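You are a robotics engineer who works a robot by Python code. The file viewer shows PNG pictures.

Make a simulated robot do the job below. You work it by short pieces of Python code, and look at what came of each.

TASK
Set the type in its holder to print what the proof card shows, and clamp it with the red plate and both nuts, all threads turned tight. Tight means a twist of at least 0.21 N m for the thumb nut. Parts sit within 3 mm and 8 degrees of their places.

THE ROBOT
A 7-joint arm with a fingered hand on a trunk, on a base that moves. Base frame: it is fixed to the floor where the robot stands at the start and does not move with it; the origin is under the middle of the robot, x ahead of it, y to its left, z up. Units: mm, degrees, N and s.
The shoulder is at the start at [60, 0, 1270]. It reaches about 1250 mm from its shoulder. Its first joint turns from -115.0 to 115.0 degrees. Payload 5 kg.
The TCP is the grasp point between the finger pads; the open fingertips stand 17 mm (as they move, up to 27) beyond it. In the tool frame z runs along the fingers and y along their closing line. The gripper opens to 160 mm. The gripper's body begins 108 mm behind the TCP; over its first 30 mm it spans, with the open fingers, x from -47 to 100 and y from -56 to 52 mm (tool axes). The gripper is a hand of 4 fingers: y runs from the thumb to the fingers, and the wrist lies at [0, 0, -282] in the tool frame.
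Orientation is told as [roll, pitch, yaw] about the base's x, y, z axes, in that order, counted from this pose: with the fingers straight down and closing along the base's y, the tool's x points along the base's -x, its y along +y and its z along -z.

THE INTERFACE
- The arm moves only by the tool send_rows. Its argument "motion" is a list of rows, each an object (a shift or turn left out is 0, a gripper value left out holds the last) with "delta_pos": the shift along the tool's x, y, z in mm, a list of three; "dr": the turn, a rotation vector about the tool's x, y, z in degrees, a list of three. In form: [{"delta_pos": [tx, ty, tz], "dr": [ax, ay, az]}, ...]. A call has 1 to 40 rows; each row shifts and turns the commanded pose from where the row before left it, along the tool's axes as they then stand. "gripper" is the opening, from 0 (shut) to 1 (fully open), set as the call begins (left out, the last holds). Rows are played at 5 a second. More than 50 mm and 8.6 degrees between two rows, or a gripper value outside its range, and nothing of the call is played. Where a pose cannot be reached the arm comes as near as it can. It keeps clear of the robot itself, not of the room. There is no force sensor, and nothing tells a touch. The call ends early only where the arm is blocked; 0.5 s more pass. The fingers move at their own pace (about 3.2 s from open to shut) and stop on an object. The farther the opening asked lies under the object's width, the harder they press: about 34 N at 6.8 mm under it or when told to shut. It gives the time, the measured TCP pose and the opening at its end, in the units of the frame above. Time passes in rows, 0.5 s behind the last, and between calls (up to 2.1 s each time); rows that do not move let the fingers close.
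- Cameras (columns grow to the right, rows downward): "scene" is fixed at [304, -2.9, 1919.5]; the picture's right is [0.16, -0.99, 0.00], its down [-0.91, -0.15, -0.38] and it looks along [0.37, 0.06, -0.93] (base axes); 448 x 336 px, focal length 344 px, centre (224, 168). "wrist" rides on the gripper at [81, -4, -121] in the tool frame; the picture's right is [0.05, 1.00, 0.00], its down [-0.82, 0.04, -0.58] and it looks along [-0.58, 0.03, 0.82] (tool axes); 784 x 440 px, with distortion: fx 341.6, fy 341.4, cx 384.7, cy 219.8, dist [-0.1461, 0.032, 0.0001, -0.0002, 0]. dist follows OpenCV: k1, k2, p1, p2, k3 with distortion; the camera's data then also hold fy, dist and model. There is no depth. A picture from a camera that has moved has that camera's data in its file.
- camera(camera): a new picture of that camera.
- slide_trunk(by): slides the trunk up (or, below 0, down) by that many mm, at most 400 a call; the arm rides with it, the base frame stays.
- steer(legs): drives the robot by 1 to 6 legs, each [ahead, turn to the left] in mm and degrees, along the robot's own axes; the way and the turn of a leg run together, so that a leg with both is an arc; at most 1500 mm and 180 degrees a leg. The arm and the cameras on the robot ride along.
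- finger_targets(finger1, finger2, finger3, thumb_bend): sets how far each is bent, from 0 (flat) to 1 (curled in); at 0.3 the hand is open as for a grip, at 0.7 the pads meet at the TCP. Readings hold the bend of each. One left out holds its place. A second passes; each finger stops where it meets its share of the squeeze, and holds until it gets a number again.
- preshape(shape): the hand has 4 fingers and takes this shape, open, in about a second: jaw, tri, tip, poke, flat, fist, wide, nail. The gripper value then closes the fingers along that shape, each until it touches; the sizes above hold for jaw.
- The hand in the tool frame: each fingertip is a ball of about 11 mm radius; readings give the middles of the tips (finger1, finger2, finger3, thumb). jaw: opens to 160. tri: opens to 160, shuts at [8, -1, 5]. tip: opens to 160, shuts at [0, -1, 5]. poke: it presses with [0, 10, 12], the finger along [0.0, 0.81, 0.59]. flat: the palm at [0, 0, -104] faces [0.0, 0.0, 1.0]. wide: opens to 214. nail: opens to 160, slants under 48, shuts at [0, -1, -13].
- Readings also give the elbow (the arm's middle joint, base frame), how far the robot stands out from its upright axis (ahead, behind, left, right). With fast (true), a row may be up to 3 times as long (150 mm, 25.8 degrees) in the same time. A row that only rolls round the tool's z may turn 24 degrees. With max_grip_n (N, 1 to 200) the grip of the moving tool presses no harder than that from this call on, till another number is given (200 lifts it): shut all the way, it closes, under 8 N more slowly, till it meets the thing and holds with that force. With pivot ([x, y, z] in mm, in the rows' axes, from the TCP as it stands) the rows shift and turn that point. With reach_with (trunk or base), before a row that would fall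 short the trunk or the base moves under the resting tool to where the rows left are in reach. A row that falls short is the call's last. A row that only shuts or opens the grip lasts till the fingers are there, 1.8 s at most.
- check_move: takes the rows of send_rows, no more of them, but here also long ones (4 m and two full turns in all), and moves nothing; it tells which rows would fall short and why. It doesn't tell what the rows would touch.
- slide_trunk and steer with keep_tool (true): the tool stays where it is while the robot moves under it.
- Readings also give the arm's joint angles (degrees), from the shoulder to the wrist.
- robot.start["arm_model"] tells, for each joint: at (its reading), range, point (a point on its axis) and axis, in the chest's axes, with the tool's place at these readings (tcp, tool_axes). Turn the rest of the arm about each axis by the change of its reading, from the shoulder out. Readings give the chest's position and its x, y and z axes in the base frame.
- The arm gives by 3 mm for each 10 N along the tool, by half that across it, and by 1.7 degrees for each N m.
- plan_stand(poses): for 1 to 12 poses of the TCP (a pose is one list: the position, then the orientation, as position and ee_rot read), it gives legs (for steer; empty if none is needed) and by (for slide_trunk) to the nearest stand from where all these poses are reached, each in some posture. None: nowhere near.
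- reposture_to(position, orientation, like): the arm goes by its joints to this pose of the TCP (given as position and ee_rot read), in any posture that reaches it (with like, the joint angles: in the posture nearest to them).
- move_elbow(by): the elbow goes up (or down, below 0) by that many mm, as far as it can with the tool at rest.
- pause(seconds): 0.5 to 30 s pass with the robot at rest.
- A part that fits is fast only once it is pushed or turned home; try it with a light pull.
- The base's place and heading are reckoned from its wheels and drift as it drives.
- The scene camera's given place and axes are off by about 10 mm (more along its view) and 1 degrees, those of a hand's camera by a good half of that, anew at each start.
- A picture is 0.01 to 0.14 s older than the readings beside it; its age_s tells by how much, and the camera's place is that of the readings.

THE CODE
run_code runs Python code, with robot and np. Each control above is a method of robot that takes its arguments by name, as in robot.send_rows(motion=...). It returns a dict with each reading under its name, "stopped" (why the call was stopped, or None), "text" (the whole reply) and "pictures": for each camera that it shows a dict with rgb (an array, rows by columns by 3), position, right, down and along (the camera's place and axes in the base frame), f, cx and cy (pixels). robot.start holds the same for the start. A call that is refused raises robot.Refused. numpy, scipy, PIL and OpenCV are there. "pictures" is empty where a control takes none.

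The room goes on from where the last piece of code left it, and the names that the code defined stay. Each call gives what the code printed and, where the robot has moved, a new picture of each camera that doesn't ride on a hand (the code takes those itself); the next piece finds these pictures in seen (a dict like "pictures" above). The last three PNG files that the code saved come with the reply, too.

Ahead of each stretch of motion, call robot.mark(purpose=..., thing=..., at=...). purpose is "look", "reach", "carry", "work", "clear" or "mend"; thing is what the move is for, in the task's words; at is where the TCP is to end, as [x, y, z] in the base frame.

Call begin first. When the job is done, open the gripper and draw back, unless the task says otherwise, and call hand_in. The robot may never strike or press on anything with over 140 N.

Request:
begin()

```text
The code runs in /workdir/runs/start0.
clock: 0.0
position: [577.9, -269.8, 1191.0]
ee_rot: [0.1, 0.0, 0.0]
grip_width: 159.8
shape: jaw
bend: [0.3, 0.3, 0.3, 0.3]
fingertips: [[30.0, 89.9, 7.6], [0.4, 90.1, 6.4], [-29.9, 90.3, 7.5], [-0.1, -92.0, 3.8]]
joint angles: [43.4, 19.4, 19.1, 110.6, -7.9, 51.3, -110.3]
elbow: [215.9, -128.8, 1730.8]
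trunk travel left (down, up): [-625.0, 365.0]
robot x, y, heading: [5.8, -2.3, 0.3]
stands out: [643.0, 310.0, 350.0, 377.0]
chest position: [0.3, -0.5, 1270.0]
chest axes: [[1.0, 0.0, -0.0001], [0.0, 1.0, 0.0], [0.0001, 0.0, 1.0]]
at 0 s; pictures: scene
```

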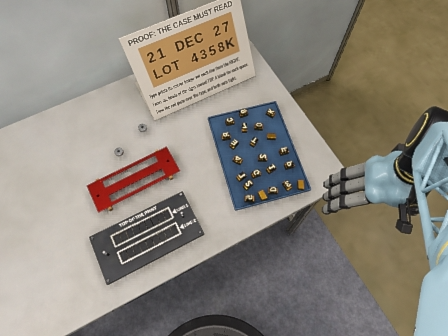

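```python
import cv2, json
from PIL import Image
s=robot.start
for k,v in s.items():
    if k not in('pictures','text'): print(k,v)
print(s['text'])
p=s['pictures']['scene']
print({k:v for k,v in p.items() if k!='rgb'})
Image.fromarray(p['rgb']).resize((1792,1344),Image.LANCZOS).save('s0.png')
w=robot.camera(camera='wrist')
print(w['text'])
pw=w['pictures']['wrist']
print({k:v for k,v in pw.items() if k!='rgb'})
Image.fromarray(pw['rgb']).save('w0.png')
```

```text
stopped None
clock 0.0
position [577.9, -269.8, 1191.0]
ee_rot [0.1, 0.0, 0.0]
grip_width 159.8
shape jaw
bend [0.3, 0.3, 0.3, 0.3]
fingertips [[30.0, 89.9, 7.6], [0.4, 90.1, 6.4], [-29.9, 90.3, 7.5], [-0.1, -92.0, 3.8]]
joint angles [43.4, 19.4, 19.1, 110.6, -7.9, 51.3, -110.3]
elbow [215.9, -128.8, 1730.8]
trunk travel left (down, up) [-625.0, 365.0]
robot x, y, heading [5.8, -2.3, 0.3]
stands out [643.0, 310.0, 350.0, 377.0]
chest position [0.3, -0.5, 1270.0]
chest axes [[1.0, 0.0, -0.0001], [0.0, 1.0, 0.0], [0.0001, 0.0, 1.0]]
arm_model {'at': [43.41, 19.4, 19.13, 110.56, -7.94, 51.3, -110.31], 'range': [[-112.0, 112.0], [-18.0, 155.0], [-147.0, 147.0], [2.0, 147.0], [-164.0, 164.0], [-115.0, 115.0], [-172.0, 172.0]], 'point': [[59.9, 0.0, -99.9], [59.9, 0.0, 0.1], [96.1, -34.1, 141.3], [218.0, -130.0, 457.4], [349.0, -184.8, 398.6], [578.5, -269.5, 202.8], [578.5, -269.5, 132.8]], 'axis': [[0.0001, 0.0, -1.0], [0.6872, 0.7265, 0.0], [0.2412, -0.2282, 0.9433], [0.4247, 0.8988, 0.1088], [0.7323, -0.2703, -0.6251], [0.3471, 0.9378, 0.001], [0.0006, 0.0009, -1.0]], 'slides': [False, False, False, False, False, False, False], 'tcp': [578.6, -269.3, -79.0], 'tool_axes': [[-1.0, -0.0001, -0.0006], [-0.0001, 1.0, 0.0009], [0.0006, 0.0009, -1.0]]}
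clock: 0.0
position: [577.9, -269.8, 1191.0]
ee_rot: [0.1, 0.0, 0.0]
grip_width: 159.8
shape: jaw
bend: [0.3, 0.3, 0.3, 0.3]
fingertips: [[30.0, 89.9, 7.6], [0.4, 90.1, 6.4], [-29.9, 90.3, 7.5], [-0.1, -92.0, 3.8]]
joint angles: [43.4, 19.4, 19.1, 110.6, -7.9, 51.3, -110.3]
elbow: [215.9, -128.8, 1730.8]
trunk travel left (down, up): [-625.0, 365.0]
robot x, y, heading: [5.8, -2.3, 0.3]
stands out: [643.0, 310.0, 350.0, 377.0]
chest position: [0.3, -0.5, 1270.0]
chest axes: [[1.0, 0.0, -0.0001], [0.0, 1.0, 0.0], [0.0001, 0.0, 1.0]]
{'position': array([ 304. ,   -2.9, 1919.5]), 'right': array([ 0.1639, -0.9865,  0.    ]), 'down': array([-0.9133, -0.1517, -0.3779]), 'along': array([ 0.3728,  0.0619, -0.9259]), 'f': 343.7, 'cx': 224.0, 'cy': 168.0, 'age_s': 0.089}
taken
{'position': array([ 498.2, -272.5, 1311.4]), 'right': array([-0.0521,  0.9987,  0.0016]), 'down': array([0.815 , 0.0416, 0.578 ]), 'along': array([ 0.5771,  0.0314, -0.8161]), 'f': 341.6, 'cx': 384.7, 'cy': 219.8, 'fy': 341.4, 'dist': array([-1.461e-01,  3.200e-02,  1.000e-04, -2.000e-04,  0.000e+00]), 'model': 'radial', 'age_s': 0.033}
at 0 s; pictures: s0.png, w0.png
```

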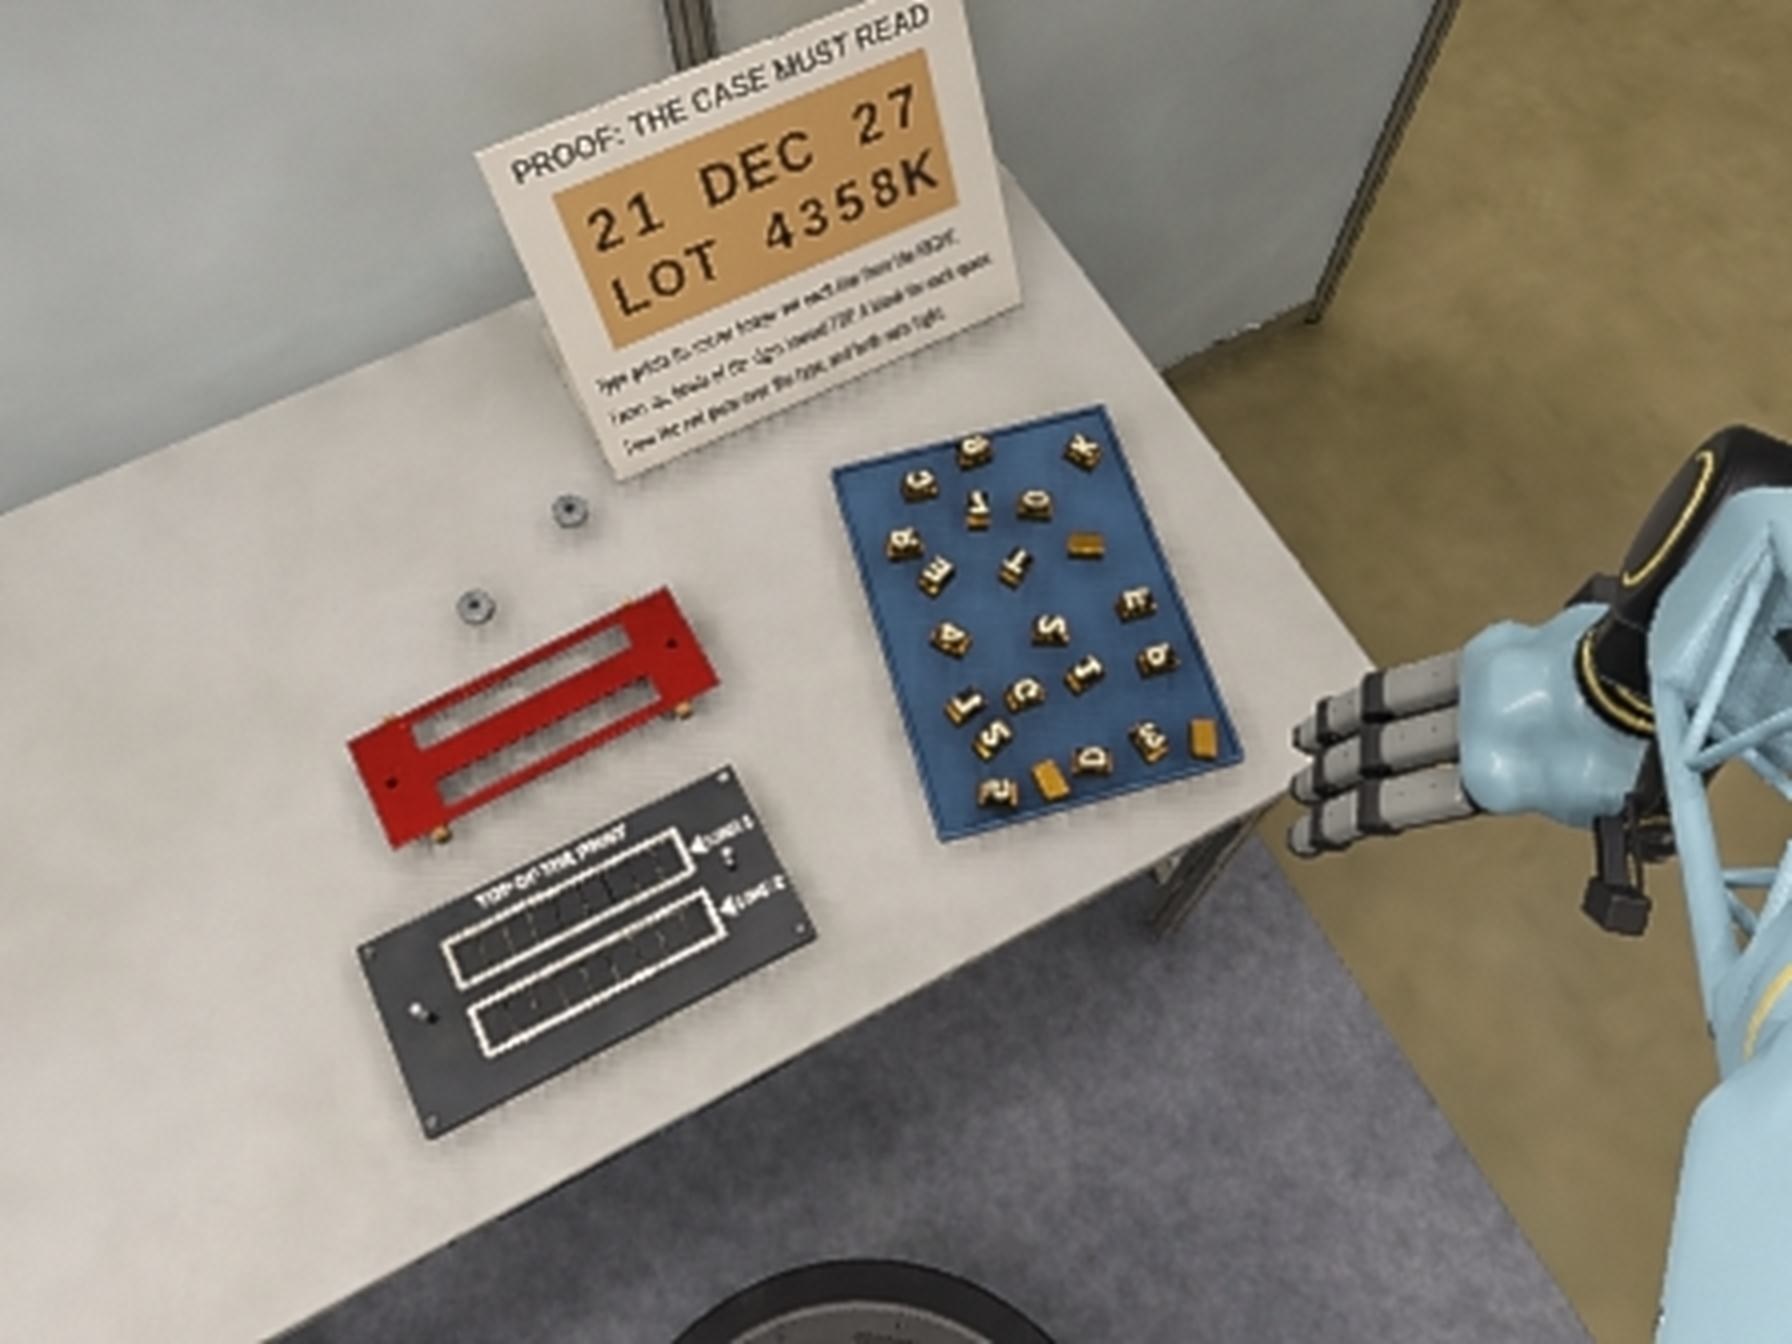

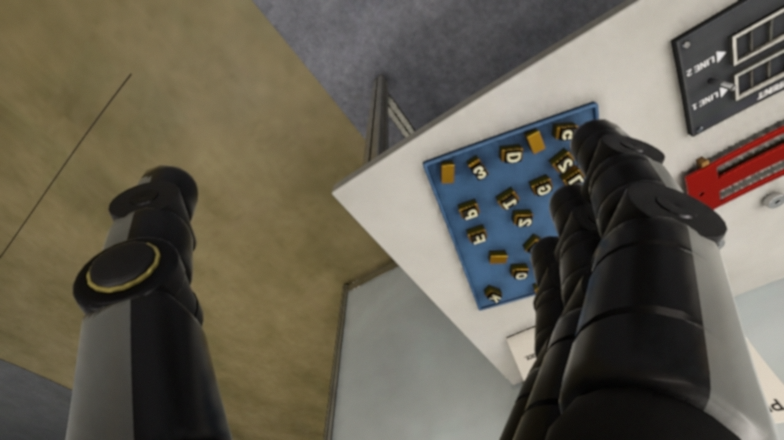

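```python
from scipy.spatial.transform import Rotation as Rot
from scipy.optimize import least_squares
np.set_printoptions(precision=2,suppress=True,linewidth=160)
def Kd(p):
    K=np.array([[p['f'],0,p['cx']],[0,p.get('fy',p['f']),p['cy']],[0,0,1.]])
    return K,np.array(p.get('dist',np.zeros(5)),float)
def camR(p): return np.array([p['right'],p['down'],p['along']]).T
def ray(p,uv):
    K,d=Kd(p)
    n=cv2.undistortPointsIter(np.array(uv,float).reshape(-1,1,2),K,d,None,None,(3,50,1e-9)).reshape(-1,2)
    v=np.c_[n,np.ones(len(n))]@camR(p).T
    return v/np.linalg.norm(v,axis=1)[:,None]
def onz(p,uv,z):
    v=ray(p,uv); o=np.array(p['position'])
    return o+v*((z-o[2])/v[:,2])[:,None]
def proj(p,X):
    X=np.array(X,float).reshape(-1,3); K,d=Kd(p)
    c=(X-p['position'])@camR(p)
    x=c[:,0]/c[:,2]; y=c[:,1]/c[:,2]; r2=x*x+y*y
    f=1+d[0]*r2+d[1]*r2*r2
    xd=x*f+2*d[2]*x*y+d[3]*(r2+2*x*x); yd=y*f+d[2]*(r2+2*y*y)+2*d[3]*x*y
    return np.c_[K[0,0]*xd+K[0,2],K[1,1]*yd+K[1,2]]
def tri(obs):
    A=np.zeros((3,3));b=np.zeros(3);L=[]
    for p,uv in obs:
        v=ray(p,uv)[0];o=np.array(p['position']);M=np.eye(3)-np.outer(v,v);A+=M;b+=M@o;L.append((M,o))
    X=np.linalg.solve(A,b)
    return X,[round(float(np.linalg.norm(M@(X-o))),1) for M,o in L]
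S0=p;W0=pw
for n,a,b in [('tray nr',(1243,760),(424,161)),('tray nl',(942,842),(597,102)),('tray fr',(1104,405),(480,309)),('holder nr',(817,937),(672,41)),('holder fr',(732,765),(692,135)),('nut',(569,510),(773,200)),('blank',(1204,737),(447,173)),('K',(1081,447),(494,296)),('plate nr',(719,684),(686,175))]:
    print(n,tri([(S0,np.array(a)/4-0.5+0.125),(W0,b)]))
Image.fromarray(W0['rgb'][80:330,400:620][::-1,::-1]).resize((1100,1250),Image.BICUBIC).save('a.png')
Image.fromarray(S0['rgb'][90:220,195:325]).resize((1300,1300),Image.BICUBIC).save('b.png')
Image.fromarray(S0['rgb'][110:295,70:220]).resize((1200,1480),Image.BICUBIC).save('c.png')
```

```text
tray nr (array([ 684.32, -211.09,  910.96]), [1.6, 1.6])
tray nl (array([591.44,   9.49, 886.9 ]), [4.6, 4.6])
tray fr (array([991.41, -68.63, 896.95]), [3.6, 3.6])
holder nr (array([505.45,  92.92, 874.92]), [4.6, 4.6])
holder fr (array([623.52, 182.64, 885.47]), [1.7, 1.7])
nut (array([737.39, 336.31, 954.9 ]), [45.5, 45.5])
blank (array([ 697.41, -179.43,  914.54]), [2.2, 2.2])
K (array([942.46, -54.68, 905.88]), [1.4, 1.4])
plate nr (array([686.95, 206.57, 889.13]), [0.7, 0.7])
at 0 s; pictures: a.png, b.png, c.png
```

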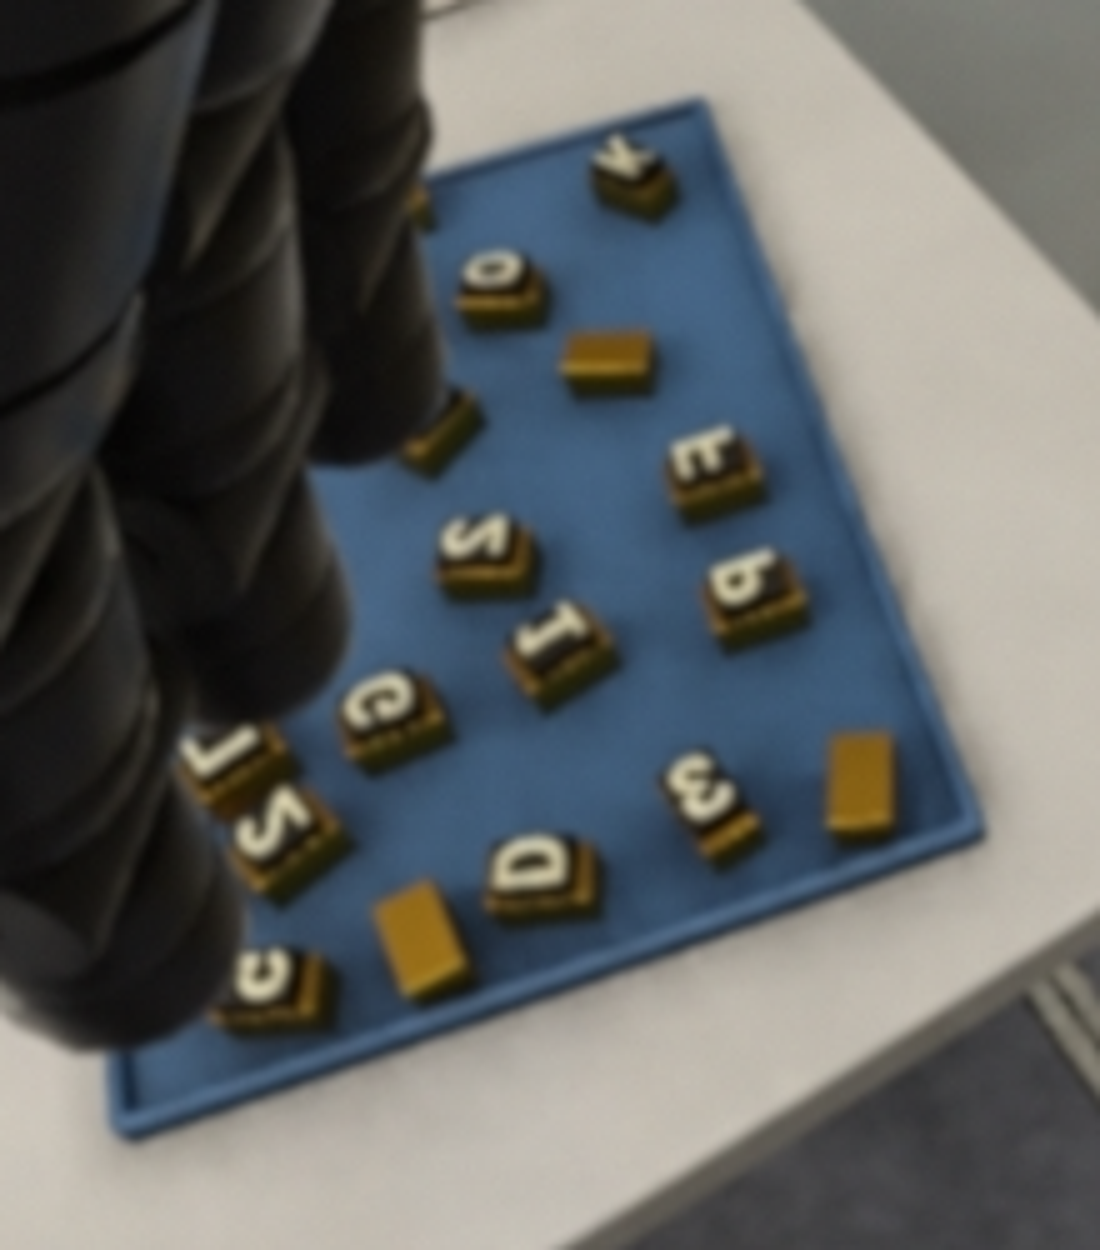

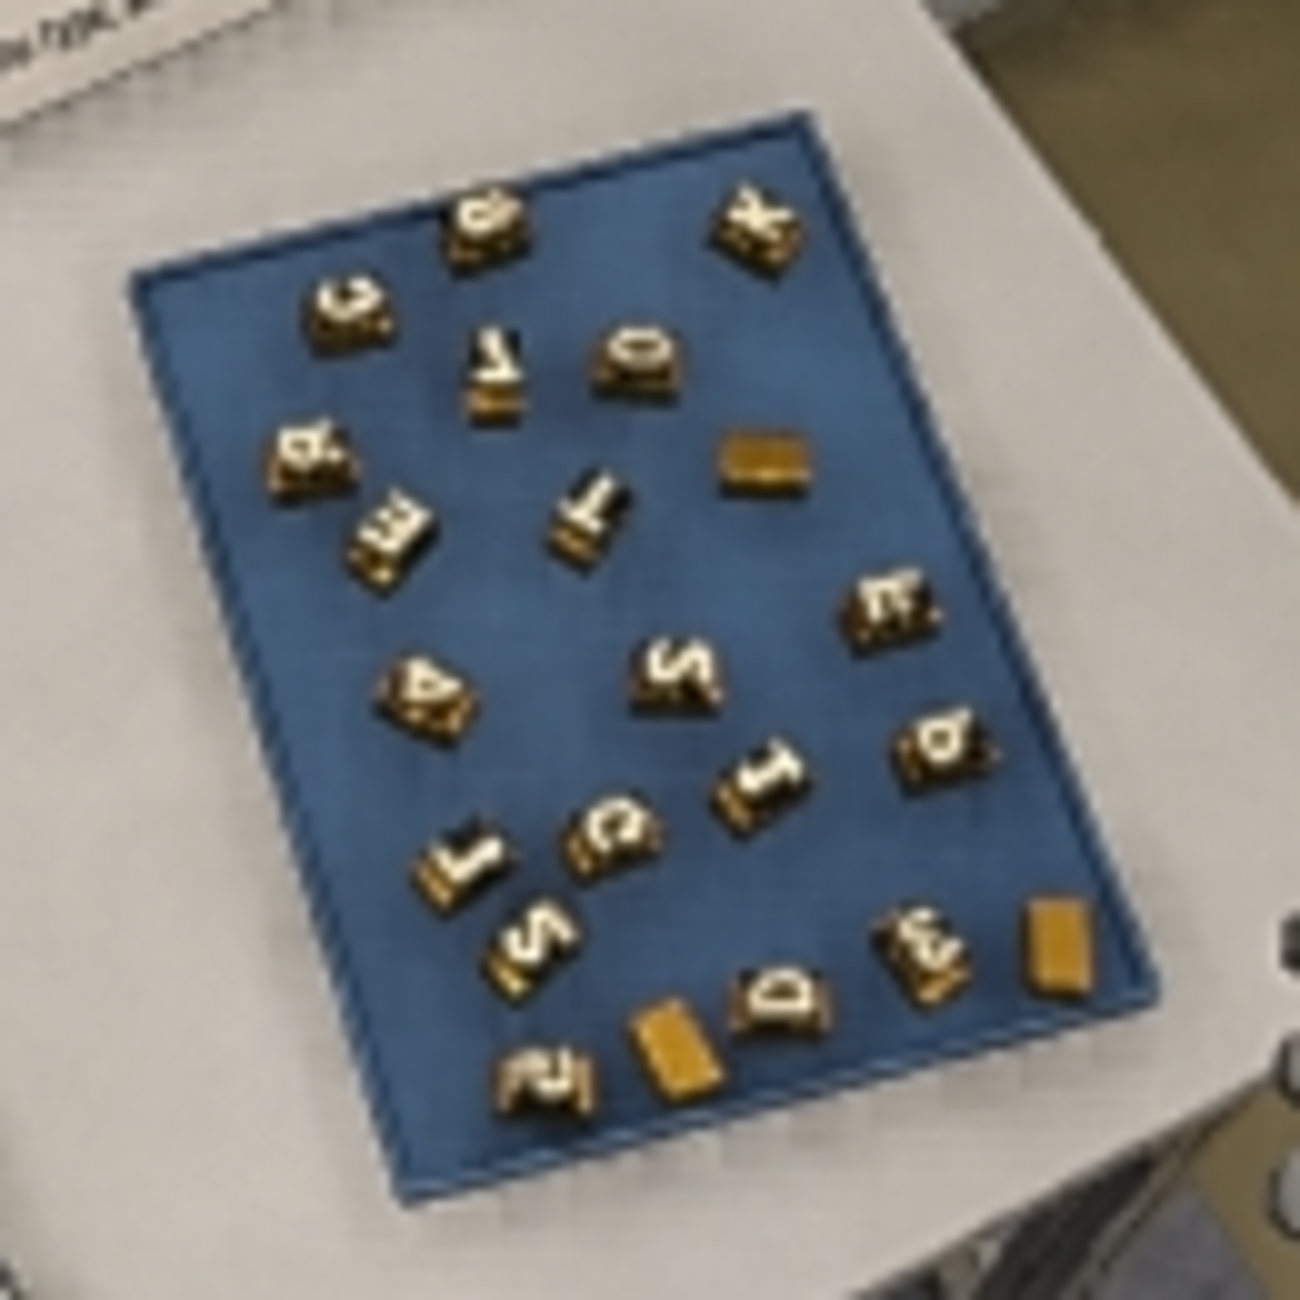

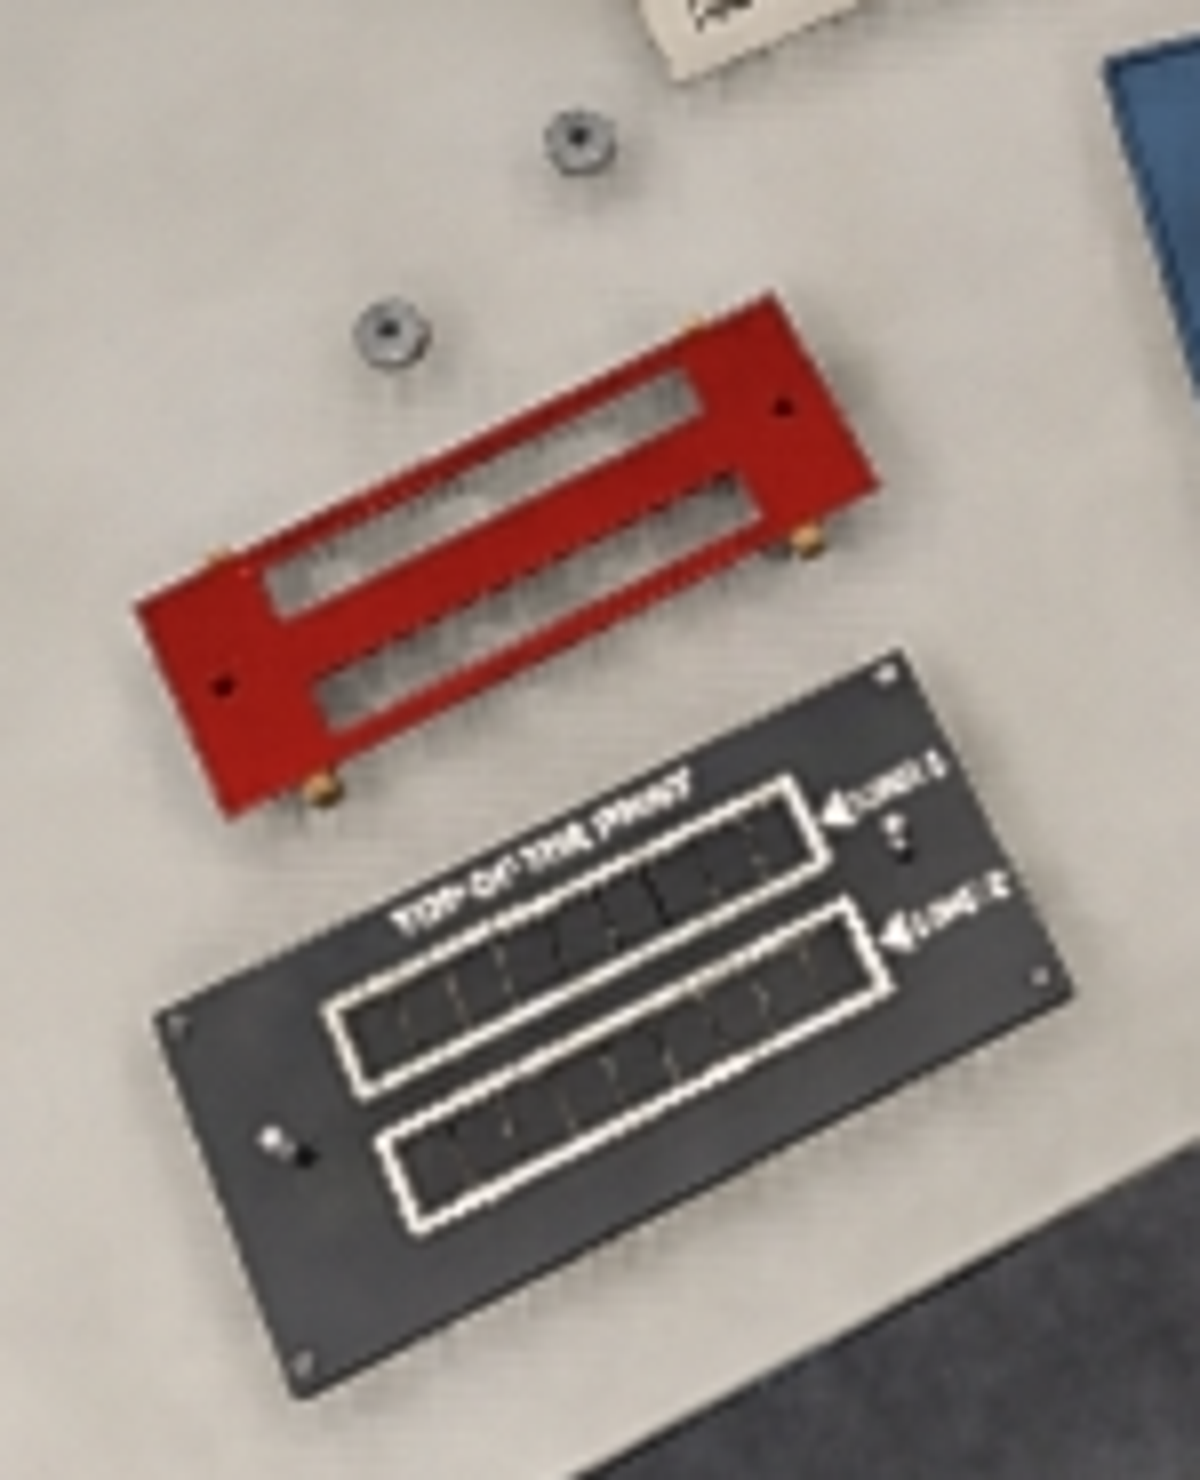

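```python
def sc(u,v): return np.array([u/8+70-0.5+0.06,v/8+110-0.5+0.06])
def sb(u,v): return np.array([u/10+195-0.5+0.05,v/10+90-0.5+0.05])
for n,uv,z in [('h fl',(153,1018),895),('h fr',(900,650),895),('h nr',(1075,990),895),('h nl',(298,1398),895),('r1 fl',(328,1008),900),('r1 fr',(790,780),900),('r1 nr',(826,860),900),('r1 nl',(365,1095),900),('r2 fl',(382,1140),900),('r2 fr',(848,905),900),('r2 nr',(888,988),900),('r2 nl',(420,1228),900),('studL',(305,1157),897),('studR',(905,853),897),('p fl',(137,607),905),('p fr',(772,293),905),('p nr',(880,485),905),('p nl',(228,820),905),('holeL',(223,686),905),('holeR',(784,406),905),('nut1',(388,330),905),('nut2',(578,137),905)]:
    print(n,onz(S0,sc(*uv),z)[0])
for n,uv in [('8',(487,228)),('K',(760,228)),('C',(347,312)),('7',(496,372)),('O',(637,358)),('R',(310,458)),('b3',(765,458)),('T',(590,518)),('E',(392,538)),('F',(890,607)),('4',(428,697)),('2a',(677,675)),('P',(945,748)),('1',(764,782)),('G',(612,834)),('L',(464,866)),('2b',(532,945)),('5',(545,1080)),('b2',(676,1045)),('D',(780,1000)),('3',(922,952)),('b1',(1059,943))]:
    print(n,onz(S0,sb(*uv),905)[0])
print(onz(S0,np.array([[620,480],[1023,303]])/4,890))
Image.fromarray(S0['rgb'][0:125,110:265]).resize((1550,1250),Image.LANCZOS).save('a.png')
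Image.fromarray(W0['rgb'][0:230,640:784][::-1,::-1]).resize((864,1380),Image.BICUBIC).save('b.png')
```

```text
h fl [432.3  426.63 895.  ]
h fr [618.78 182.62 895.  ]
h nr [498.78  90.2  895.  ]
h nl [311.63 334.39 895.  ]
r1 fl [445.87 361.69 900.  ]
r1 fr [559.13 212.3  900.  ]
r1 nr [530.85 191.85 900.  ]
r1 nl [417.31 339.18 900.  ]
r2 fl [402.67 328.51 900.  ]
r2 fr [515.33 179.9  900.  ]
r2 nr [487.17 158.46 900.  ]
r2 nl [374.83 306.32 900.  ]
studL [392.48 355.46 897.  ]
studR [539.09 163.41 897.  ]
p fl [584.16 478.37 905.  ]
p fr [757.46 264.62 905.  ]
p nr [681.91 203.09 905.  ]
p nl [507.73 417.68 905.  ]
holeL [558.57 435.53 905.  ]
holeR [709.07 248.43 905.  ]
nut1 [715.57 414.94 905.  ]
nut2 [814.88 361.25 905.  ]
8 [925.64  33.72 905.  ]
K [940.91 -58.21 905.  ]
C [885.41  75.67 905.  ]
7 [870.87  22.76 905.  ]
O [883.92 -23.19 905.  ]
R [828.69  79.01 905.  ]
b3 [853.42 -69.85 905.  ]
T [821.9  -15.52 905.  ]
E [803.97  47.66 905.  ]
F [ 805.85 -116.16  905.  ]
4 [749.55  27.49 905.  ]
2a [770.41 -50.69 905.  ]
P [ 759.06 -138.47  905.  ]
1 [737.86 -82.63 905.  ]
G [712.25 -37.12 905.  ]
L [693.83   7.57 905.  ]
2b [671.16 -17.26 905.  ]
5 [628.15 -27.29 905.  ]
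b2 [645.98 -65.71 905.  ]
D [665.84 -95.81 905.  ]
3 [ 688.84 -137.84  905.  ]
b1 [ 698.84 -179.84  905.  ]
[[ 855.16  328.58  890.  ]
 [1094.51   11.44  890.  ]]
at 0 s; pictures: a.png, b.png
```

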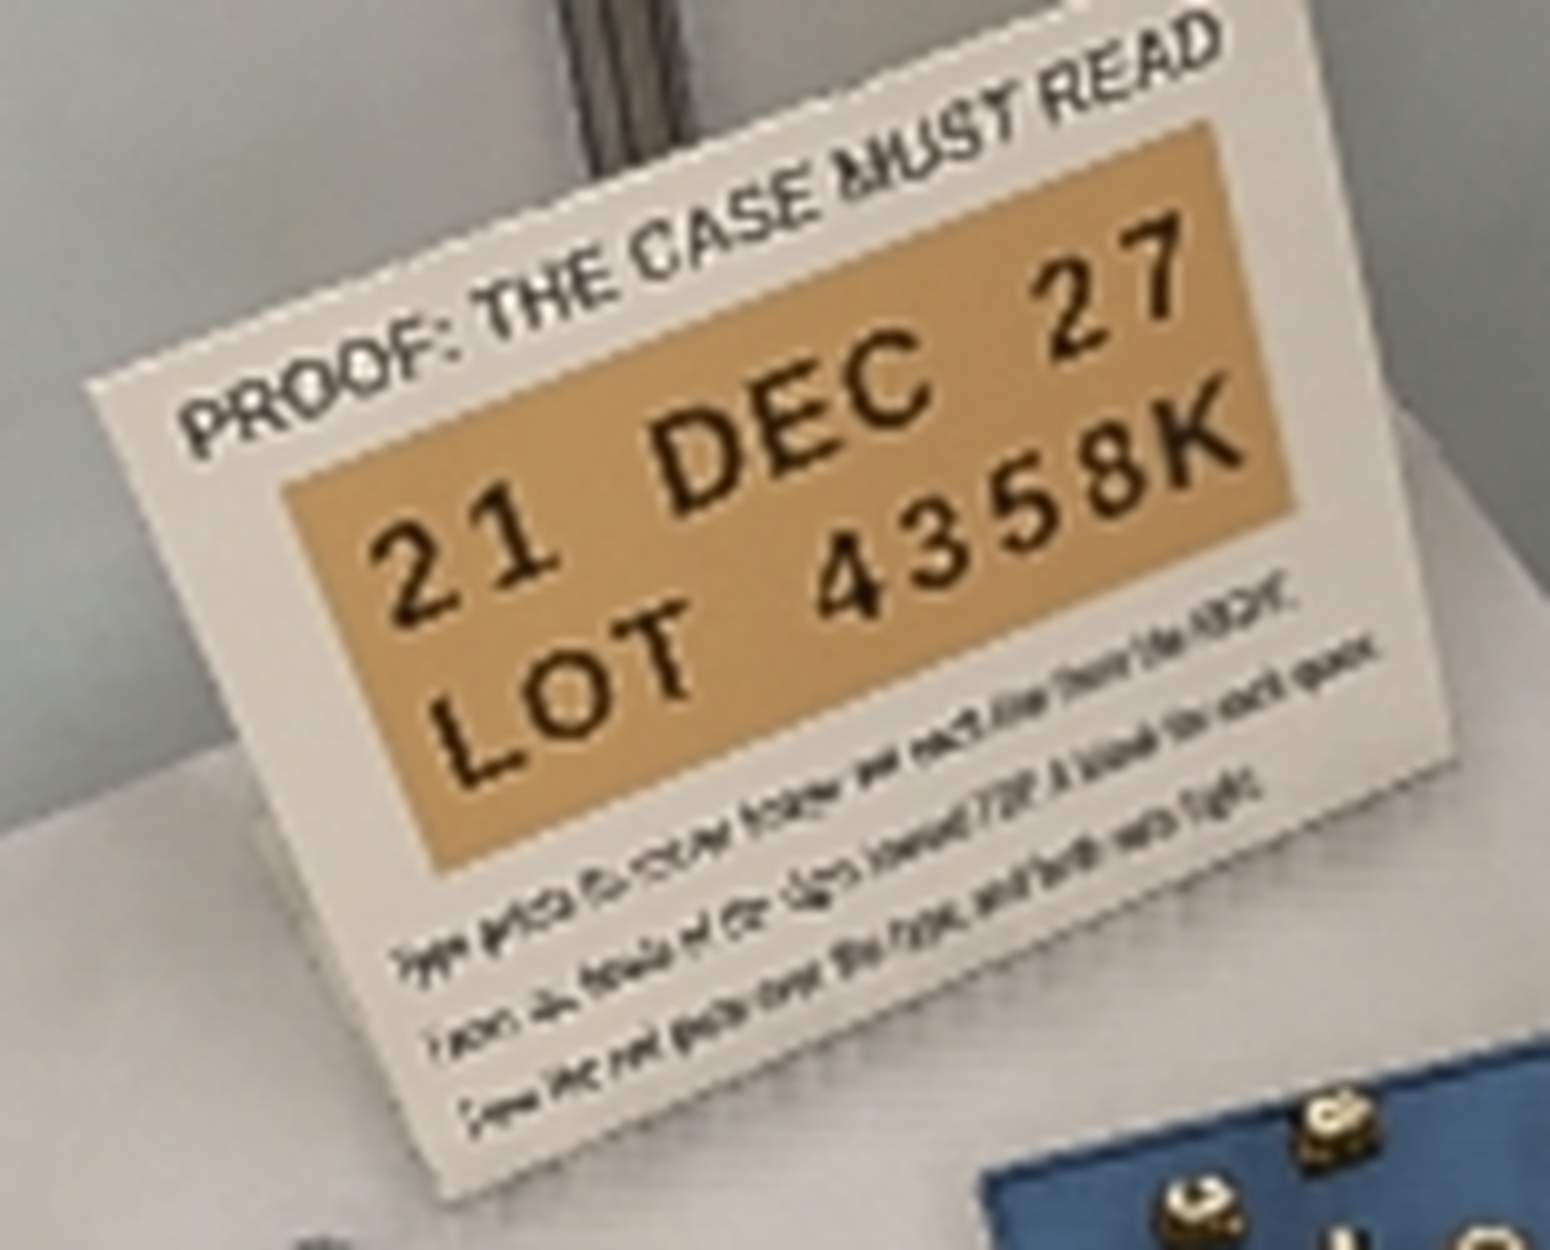

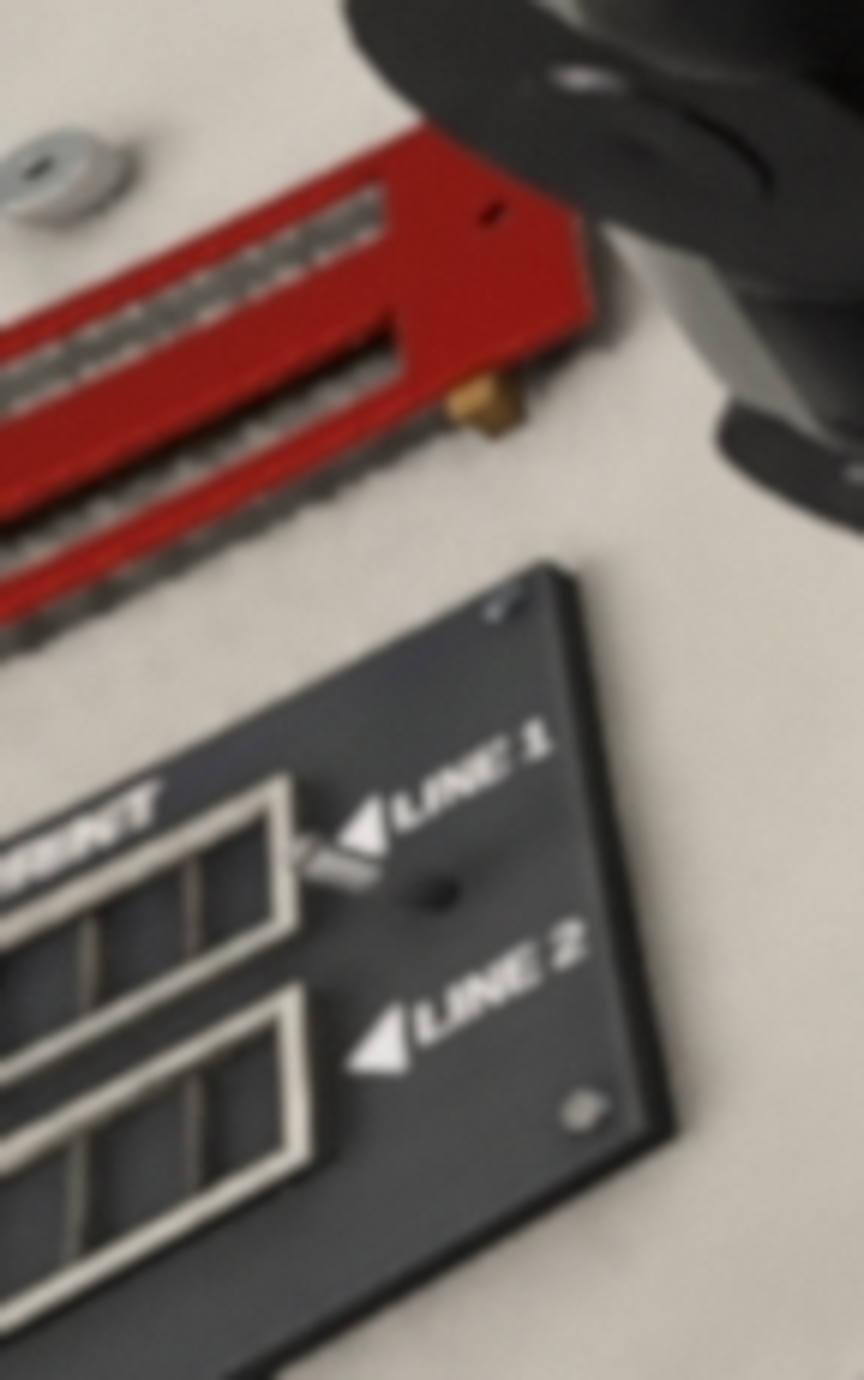

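```python
R0=np.diag([-1.,1,-1])
def Rof(e): return Rot.from_euler('xyz',e,degrees=True).as_matrix()@R0
def Ryaw(y): return Rof([0,0,y])
class St: pass
st=St(); st.p=np.array(s['position'],float); st.R=Ryaw(0); st.yaw=0.; st.last=s
PICS=[]
def brief(r):
    print('t',r['clock'],'pos',r['position'],'rot',r['ee_rot'],'w',r['grip_width'],'stop',r['stopped'],'| cmd',st.p,round(st.yaw,2),'| j',r['joint angles'])
def rows_from(poses,p=None,R=None):
    p=st.p.copy() if p is None else p; R=st.R.copy() if R is None else R
    rows=[]
    for q,Q in poses:
        rows.append({'delta_pos':[float(x) for x in R.T@(q-p)],'dr':[float(x) for x in Rot.from_matrix(R.T@Q).as_rotvec(degrees=True)]})
        p,R=np.array(q,float),Q
    return rows
def play(P,grip=None,**kw):
    # P: list of [x,y,z,yaw]
    poses=[(np.array(a[:3],float),Ryaw(a[3])) for a in P]
    rows=rows_from(poses)
    if grip is not None: kw['gripper']=float(grip)
    r=robot.send_rows(motion=rows,**kw)
    st.p,st.R=poses[-1]; st.yaw=float(P[-1][3]); st.last=r
    brief(r)
    if r['stopped']: print(r['text'])
    return r
def cur(): return np.r_[st.p,st.yaw]
def line(a,b,v=45,w=8.3,ease=True):
    a=np.array(a,float);b=np.array(b,float)
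    n0=max(np.linalg.norm(b[:3]-a[:3])/v,abs(b[3]-a[3])/w)
    n=max(1,int(np.ceil(n0)))
    if ease and n0>1.5:
        n=int(np.ceil(n0+1)); wts=np.ones(n); wts[0]=wts[-1]=0.5
    else: wts=np.ones(n)
    t=np.cumsum(wts)/wts.sum()
    return [a+(b-a)*k for k in t]
def snap(name=None,n=1):
    ims=[]
    for i in range(n):
        pw=robot.camera(camera='wrist')['pictures']['wrist']; ims.append(pw['rgb'].astype(np.float32))
    pw=dict(pw); pw['rgb']=np.clip(np.mean(ims,0)+.5,0,255).astype(np.uint8)
    r=st.last
    pw['tp']=np.array(r['position'],float); pw['tR']=Rof(r['ee_rot']); pw['cmd']=cur(); pw['tips']=np.array(r['fingertips']); pw['w']=r['grip_width']
    PICS.append(pw); print('pic',len(PICS)-1)
    if name: Image.fromarray(pw['rgb'][::-1,::-1]).resize((1568,880),Image.BICUBIC).save(name)
    return pw
W0=dict(W0); W0.update(tp=st.p.copy(),tR=Rof(s['ee_rot']),cmd=cur(),tips=np.array(s['fingertips']),w=159.8); PICS.append(W0)
robot.mark(purpose='reach',thing='type 2',at=[770,-50,915])
r=robot.preshape(shape='tip'); st.last=r; print(r['text'])
r=play(line(cur(),[690,-90,1075,6]),grip=0.3)
print(r['text'])
snap('a.png');
```

```text
clock: 0.9
position: [577.9, -269.8, 1191.0]
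ee_rot: [0.1, 0.0, 0.0]
grip_width: 159.8
shape: tip
bend: [0.03, 0.3, 0.03, 0.25]
fingertips: [[29.8, 123.2, -14.1], [0.4, 90.1, 6.4], [-30.3, 123.0, -14.3], [-0.7, -92.9, 4.3]]
joint angles: [43.4, 19.4, 19.1, 110.6, -7.9, 51.3, -110.3]
elbow: [215.9, -128.8, 1730.8]
trunk travel left (down, up): [-625.0, 365.0]
robot x, y, heading: [5.8, -2.3, 0.3]
stands out: [643.0, 310.0, 350.0, 378.0]
chest position: [0.3, -0.5, 1270.0]
chest axes: [[1.0, 0.0, -0.0001], [0.0, 1.0, 0.0], [0.0001, 0.0, 1.0]]
t 2.8 pos [689.8, -88.4, 1073.7] rot [-0.2, -0.2, 6.1] w 67.0 stop None | cmd [ 690.  -90. 1075.] 6.0 | j [23.0, 33.0, 19.4, 106.9, -15.8, 42.6, -90.9]
clock: 2.8
position: [689.8, -88.4, 1073.7]
ee_rot: [-0.2, -0.2, 6.1]
grip_width: 67.0
shape: tip
bend: [0.02, 0.57, 0.02, 0.5]
fingertips: [[30.5, 124.2, -14.8], [0.8, 36.5, 5.7], [-30.1, 124.6, -15.1], [0.0, -53.2, 4.0]]
joint angles: [23.0, 33.0, 19.4, 106.9, -15.8, 42.6, -90.9]
elbow: [345.4, -107.8, 1667.2]
joints allow a turn about the tool's z of: [330.0, -120.0]
trunk travel left (down, up): [-625.0, 365.0]
robot x, y, heading: [5.8, -2.3, 0.3]
stands out: [748.0, 310.0, 350.0, 350.0]
chest position: [0.1, -0.3, 1270.0]
chest axes: [[1.0, -0.0001, 0.0001], [0.0001, 1.0, -0.0001], [-0.0001, 0.0001, 1.0]]
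pic 1
at 3 s; pictures: scene, a.png
```

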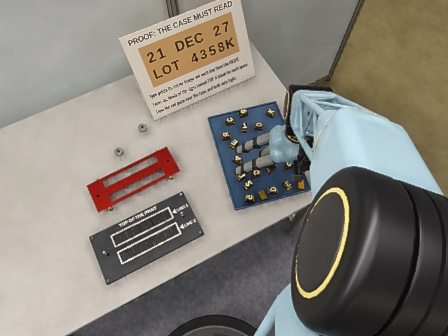

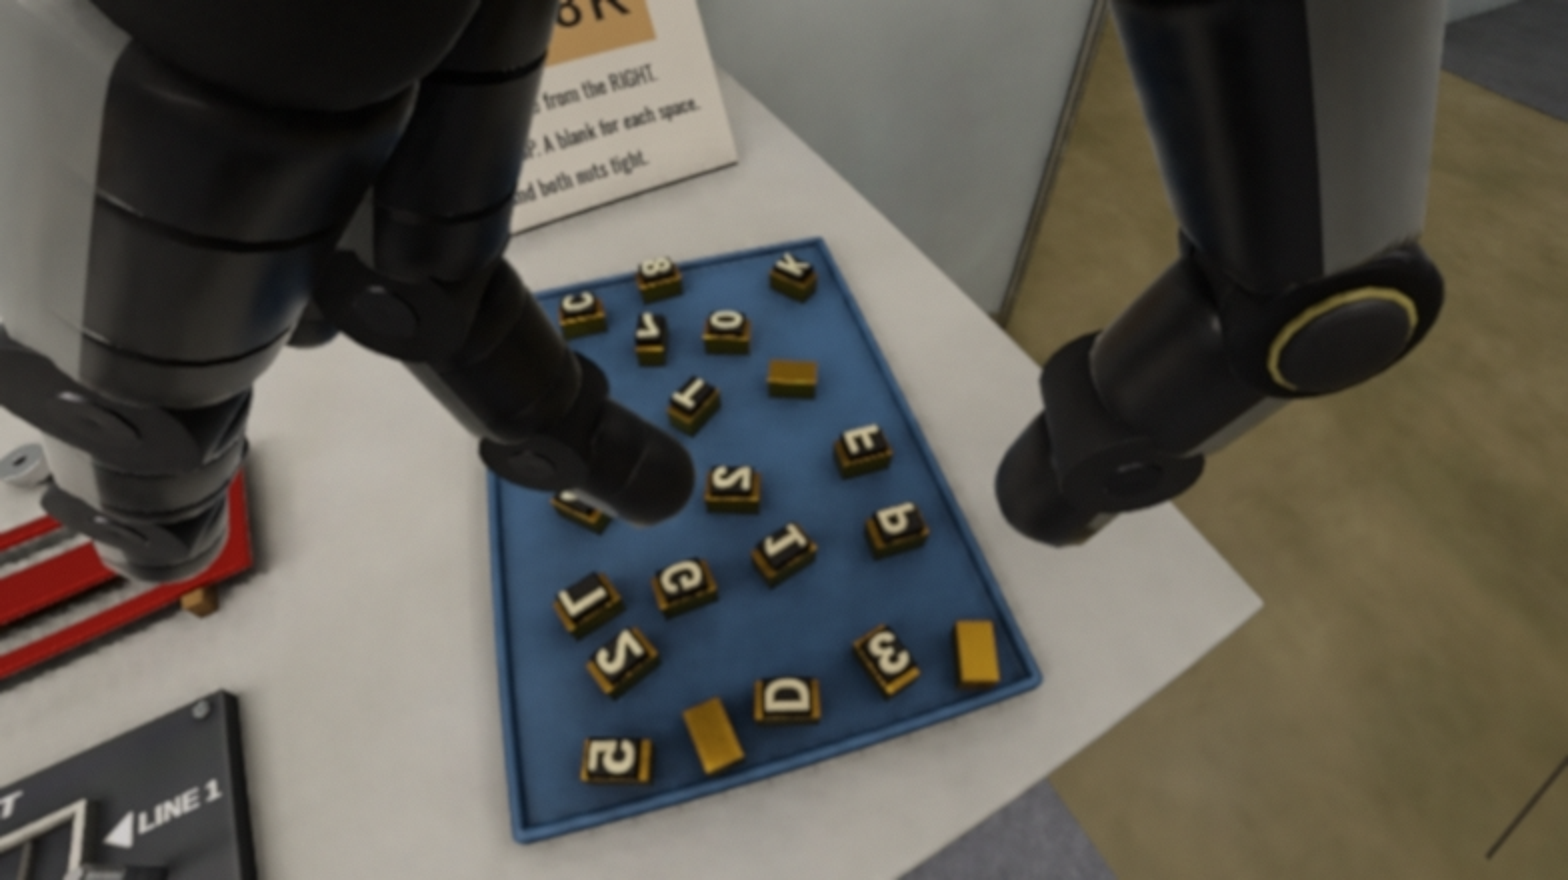

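```python
w=robot.camera(camera='wrist'); print(w.keys())
pw=snap(n=4)
print(pw['position'],PICS[1]['position'])
def crop(pw,x0,y0,x1,y1,k,name,g=1.0):
    # coordinates in the upright (180 deg turned) picture
    im=pw['rgb'][::-1,::-1][y0:y1,x0:x1]
    im=cv2.resize(im,None,fx=k,fy=k,interpolation=cv2.INTER_CUBIC)
    if g!=1: im=(255*(im/255.)**g).astype(np.uint8)
    Image.fromarray(im).save(name)
crop(pw,240,110,530,280,6,'a.png',0.7)
crop(pw,240,240,530,430,6,'b.png',0.7)
crop(pw,0,0,784,440,2,'c.png',0.6)
```

```text
dict_keys(['stopped', 'text', 'taken', 'pictures'])
pic 2
[ 610.8 -101.3 1194.1] [ 610.7 -101.4 1194.2]
at 3 s; pictures: a.png, b.png, c.png
```

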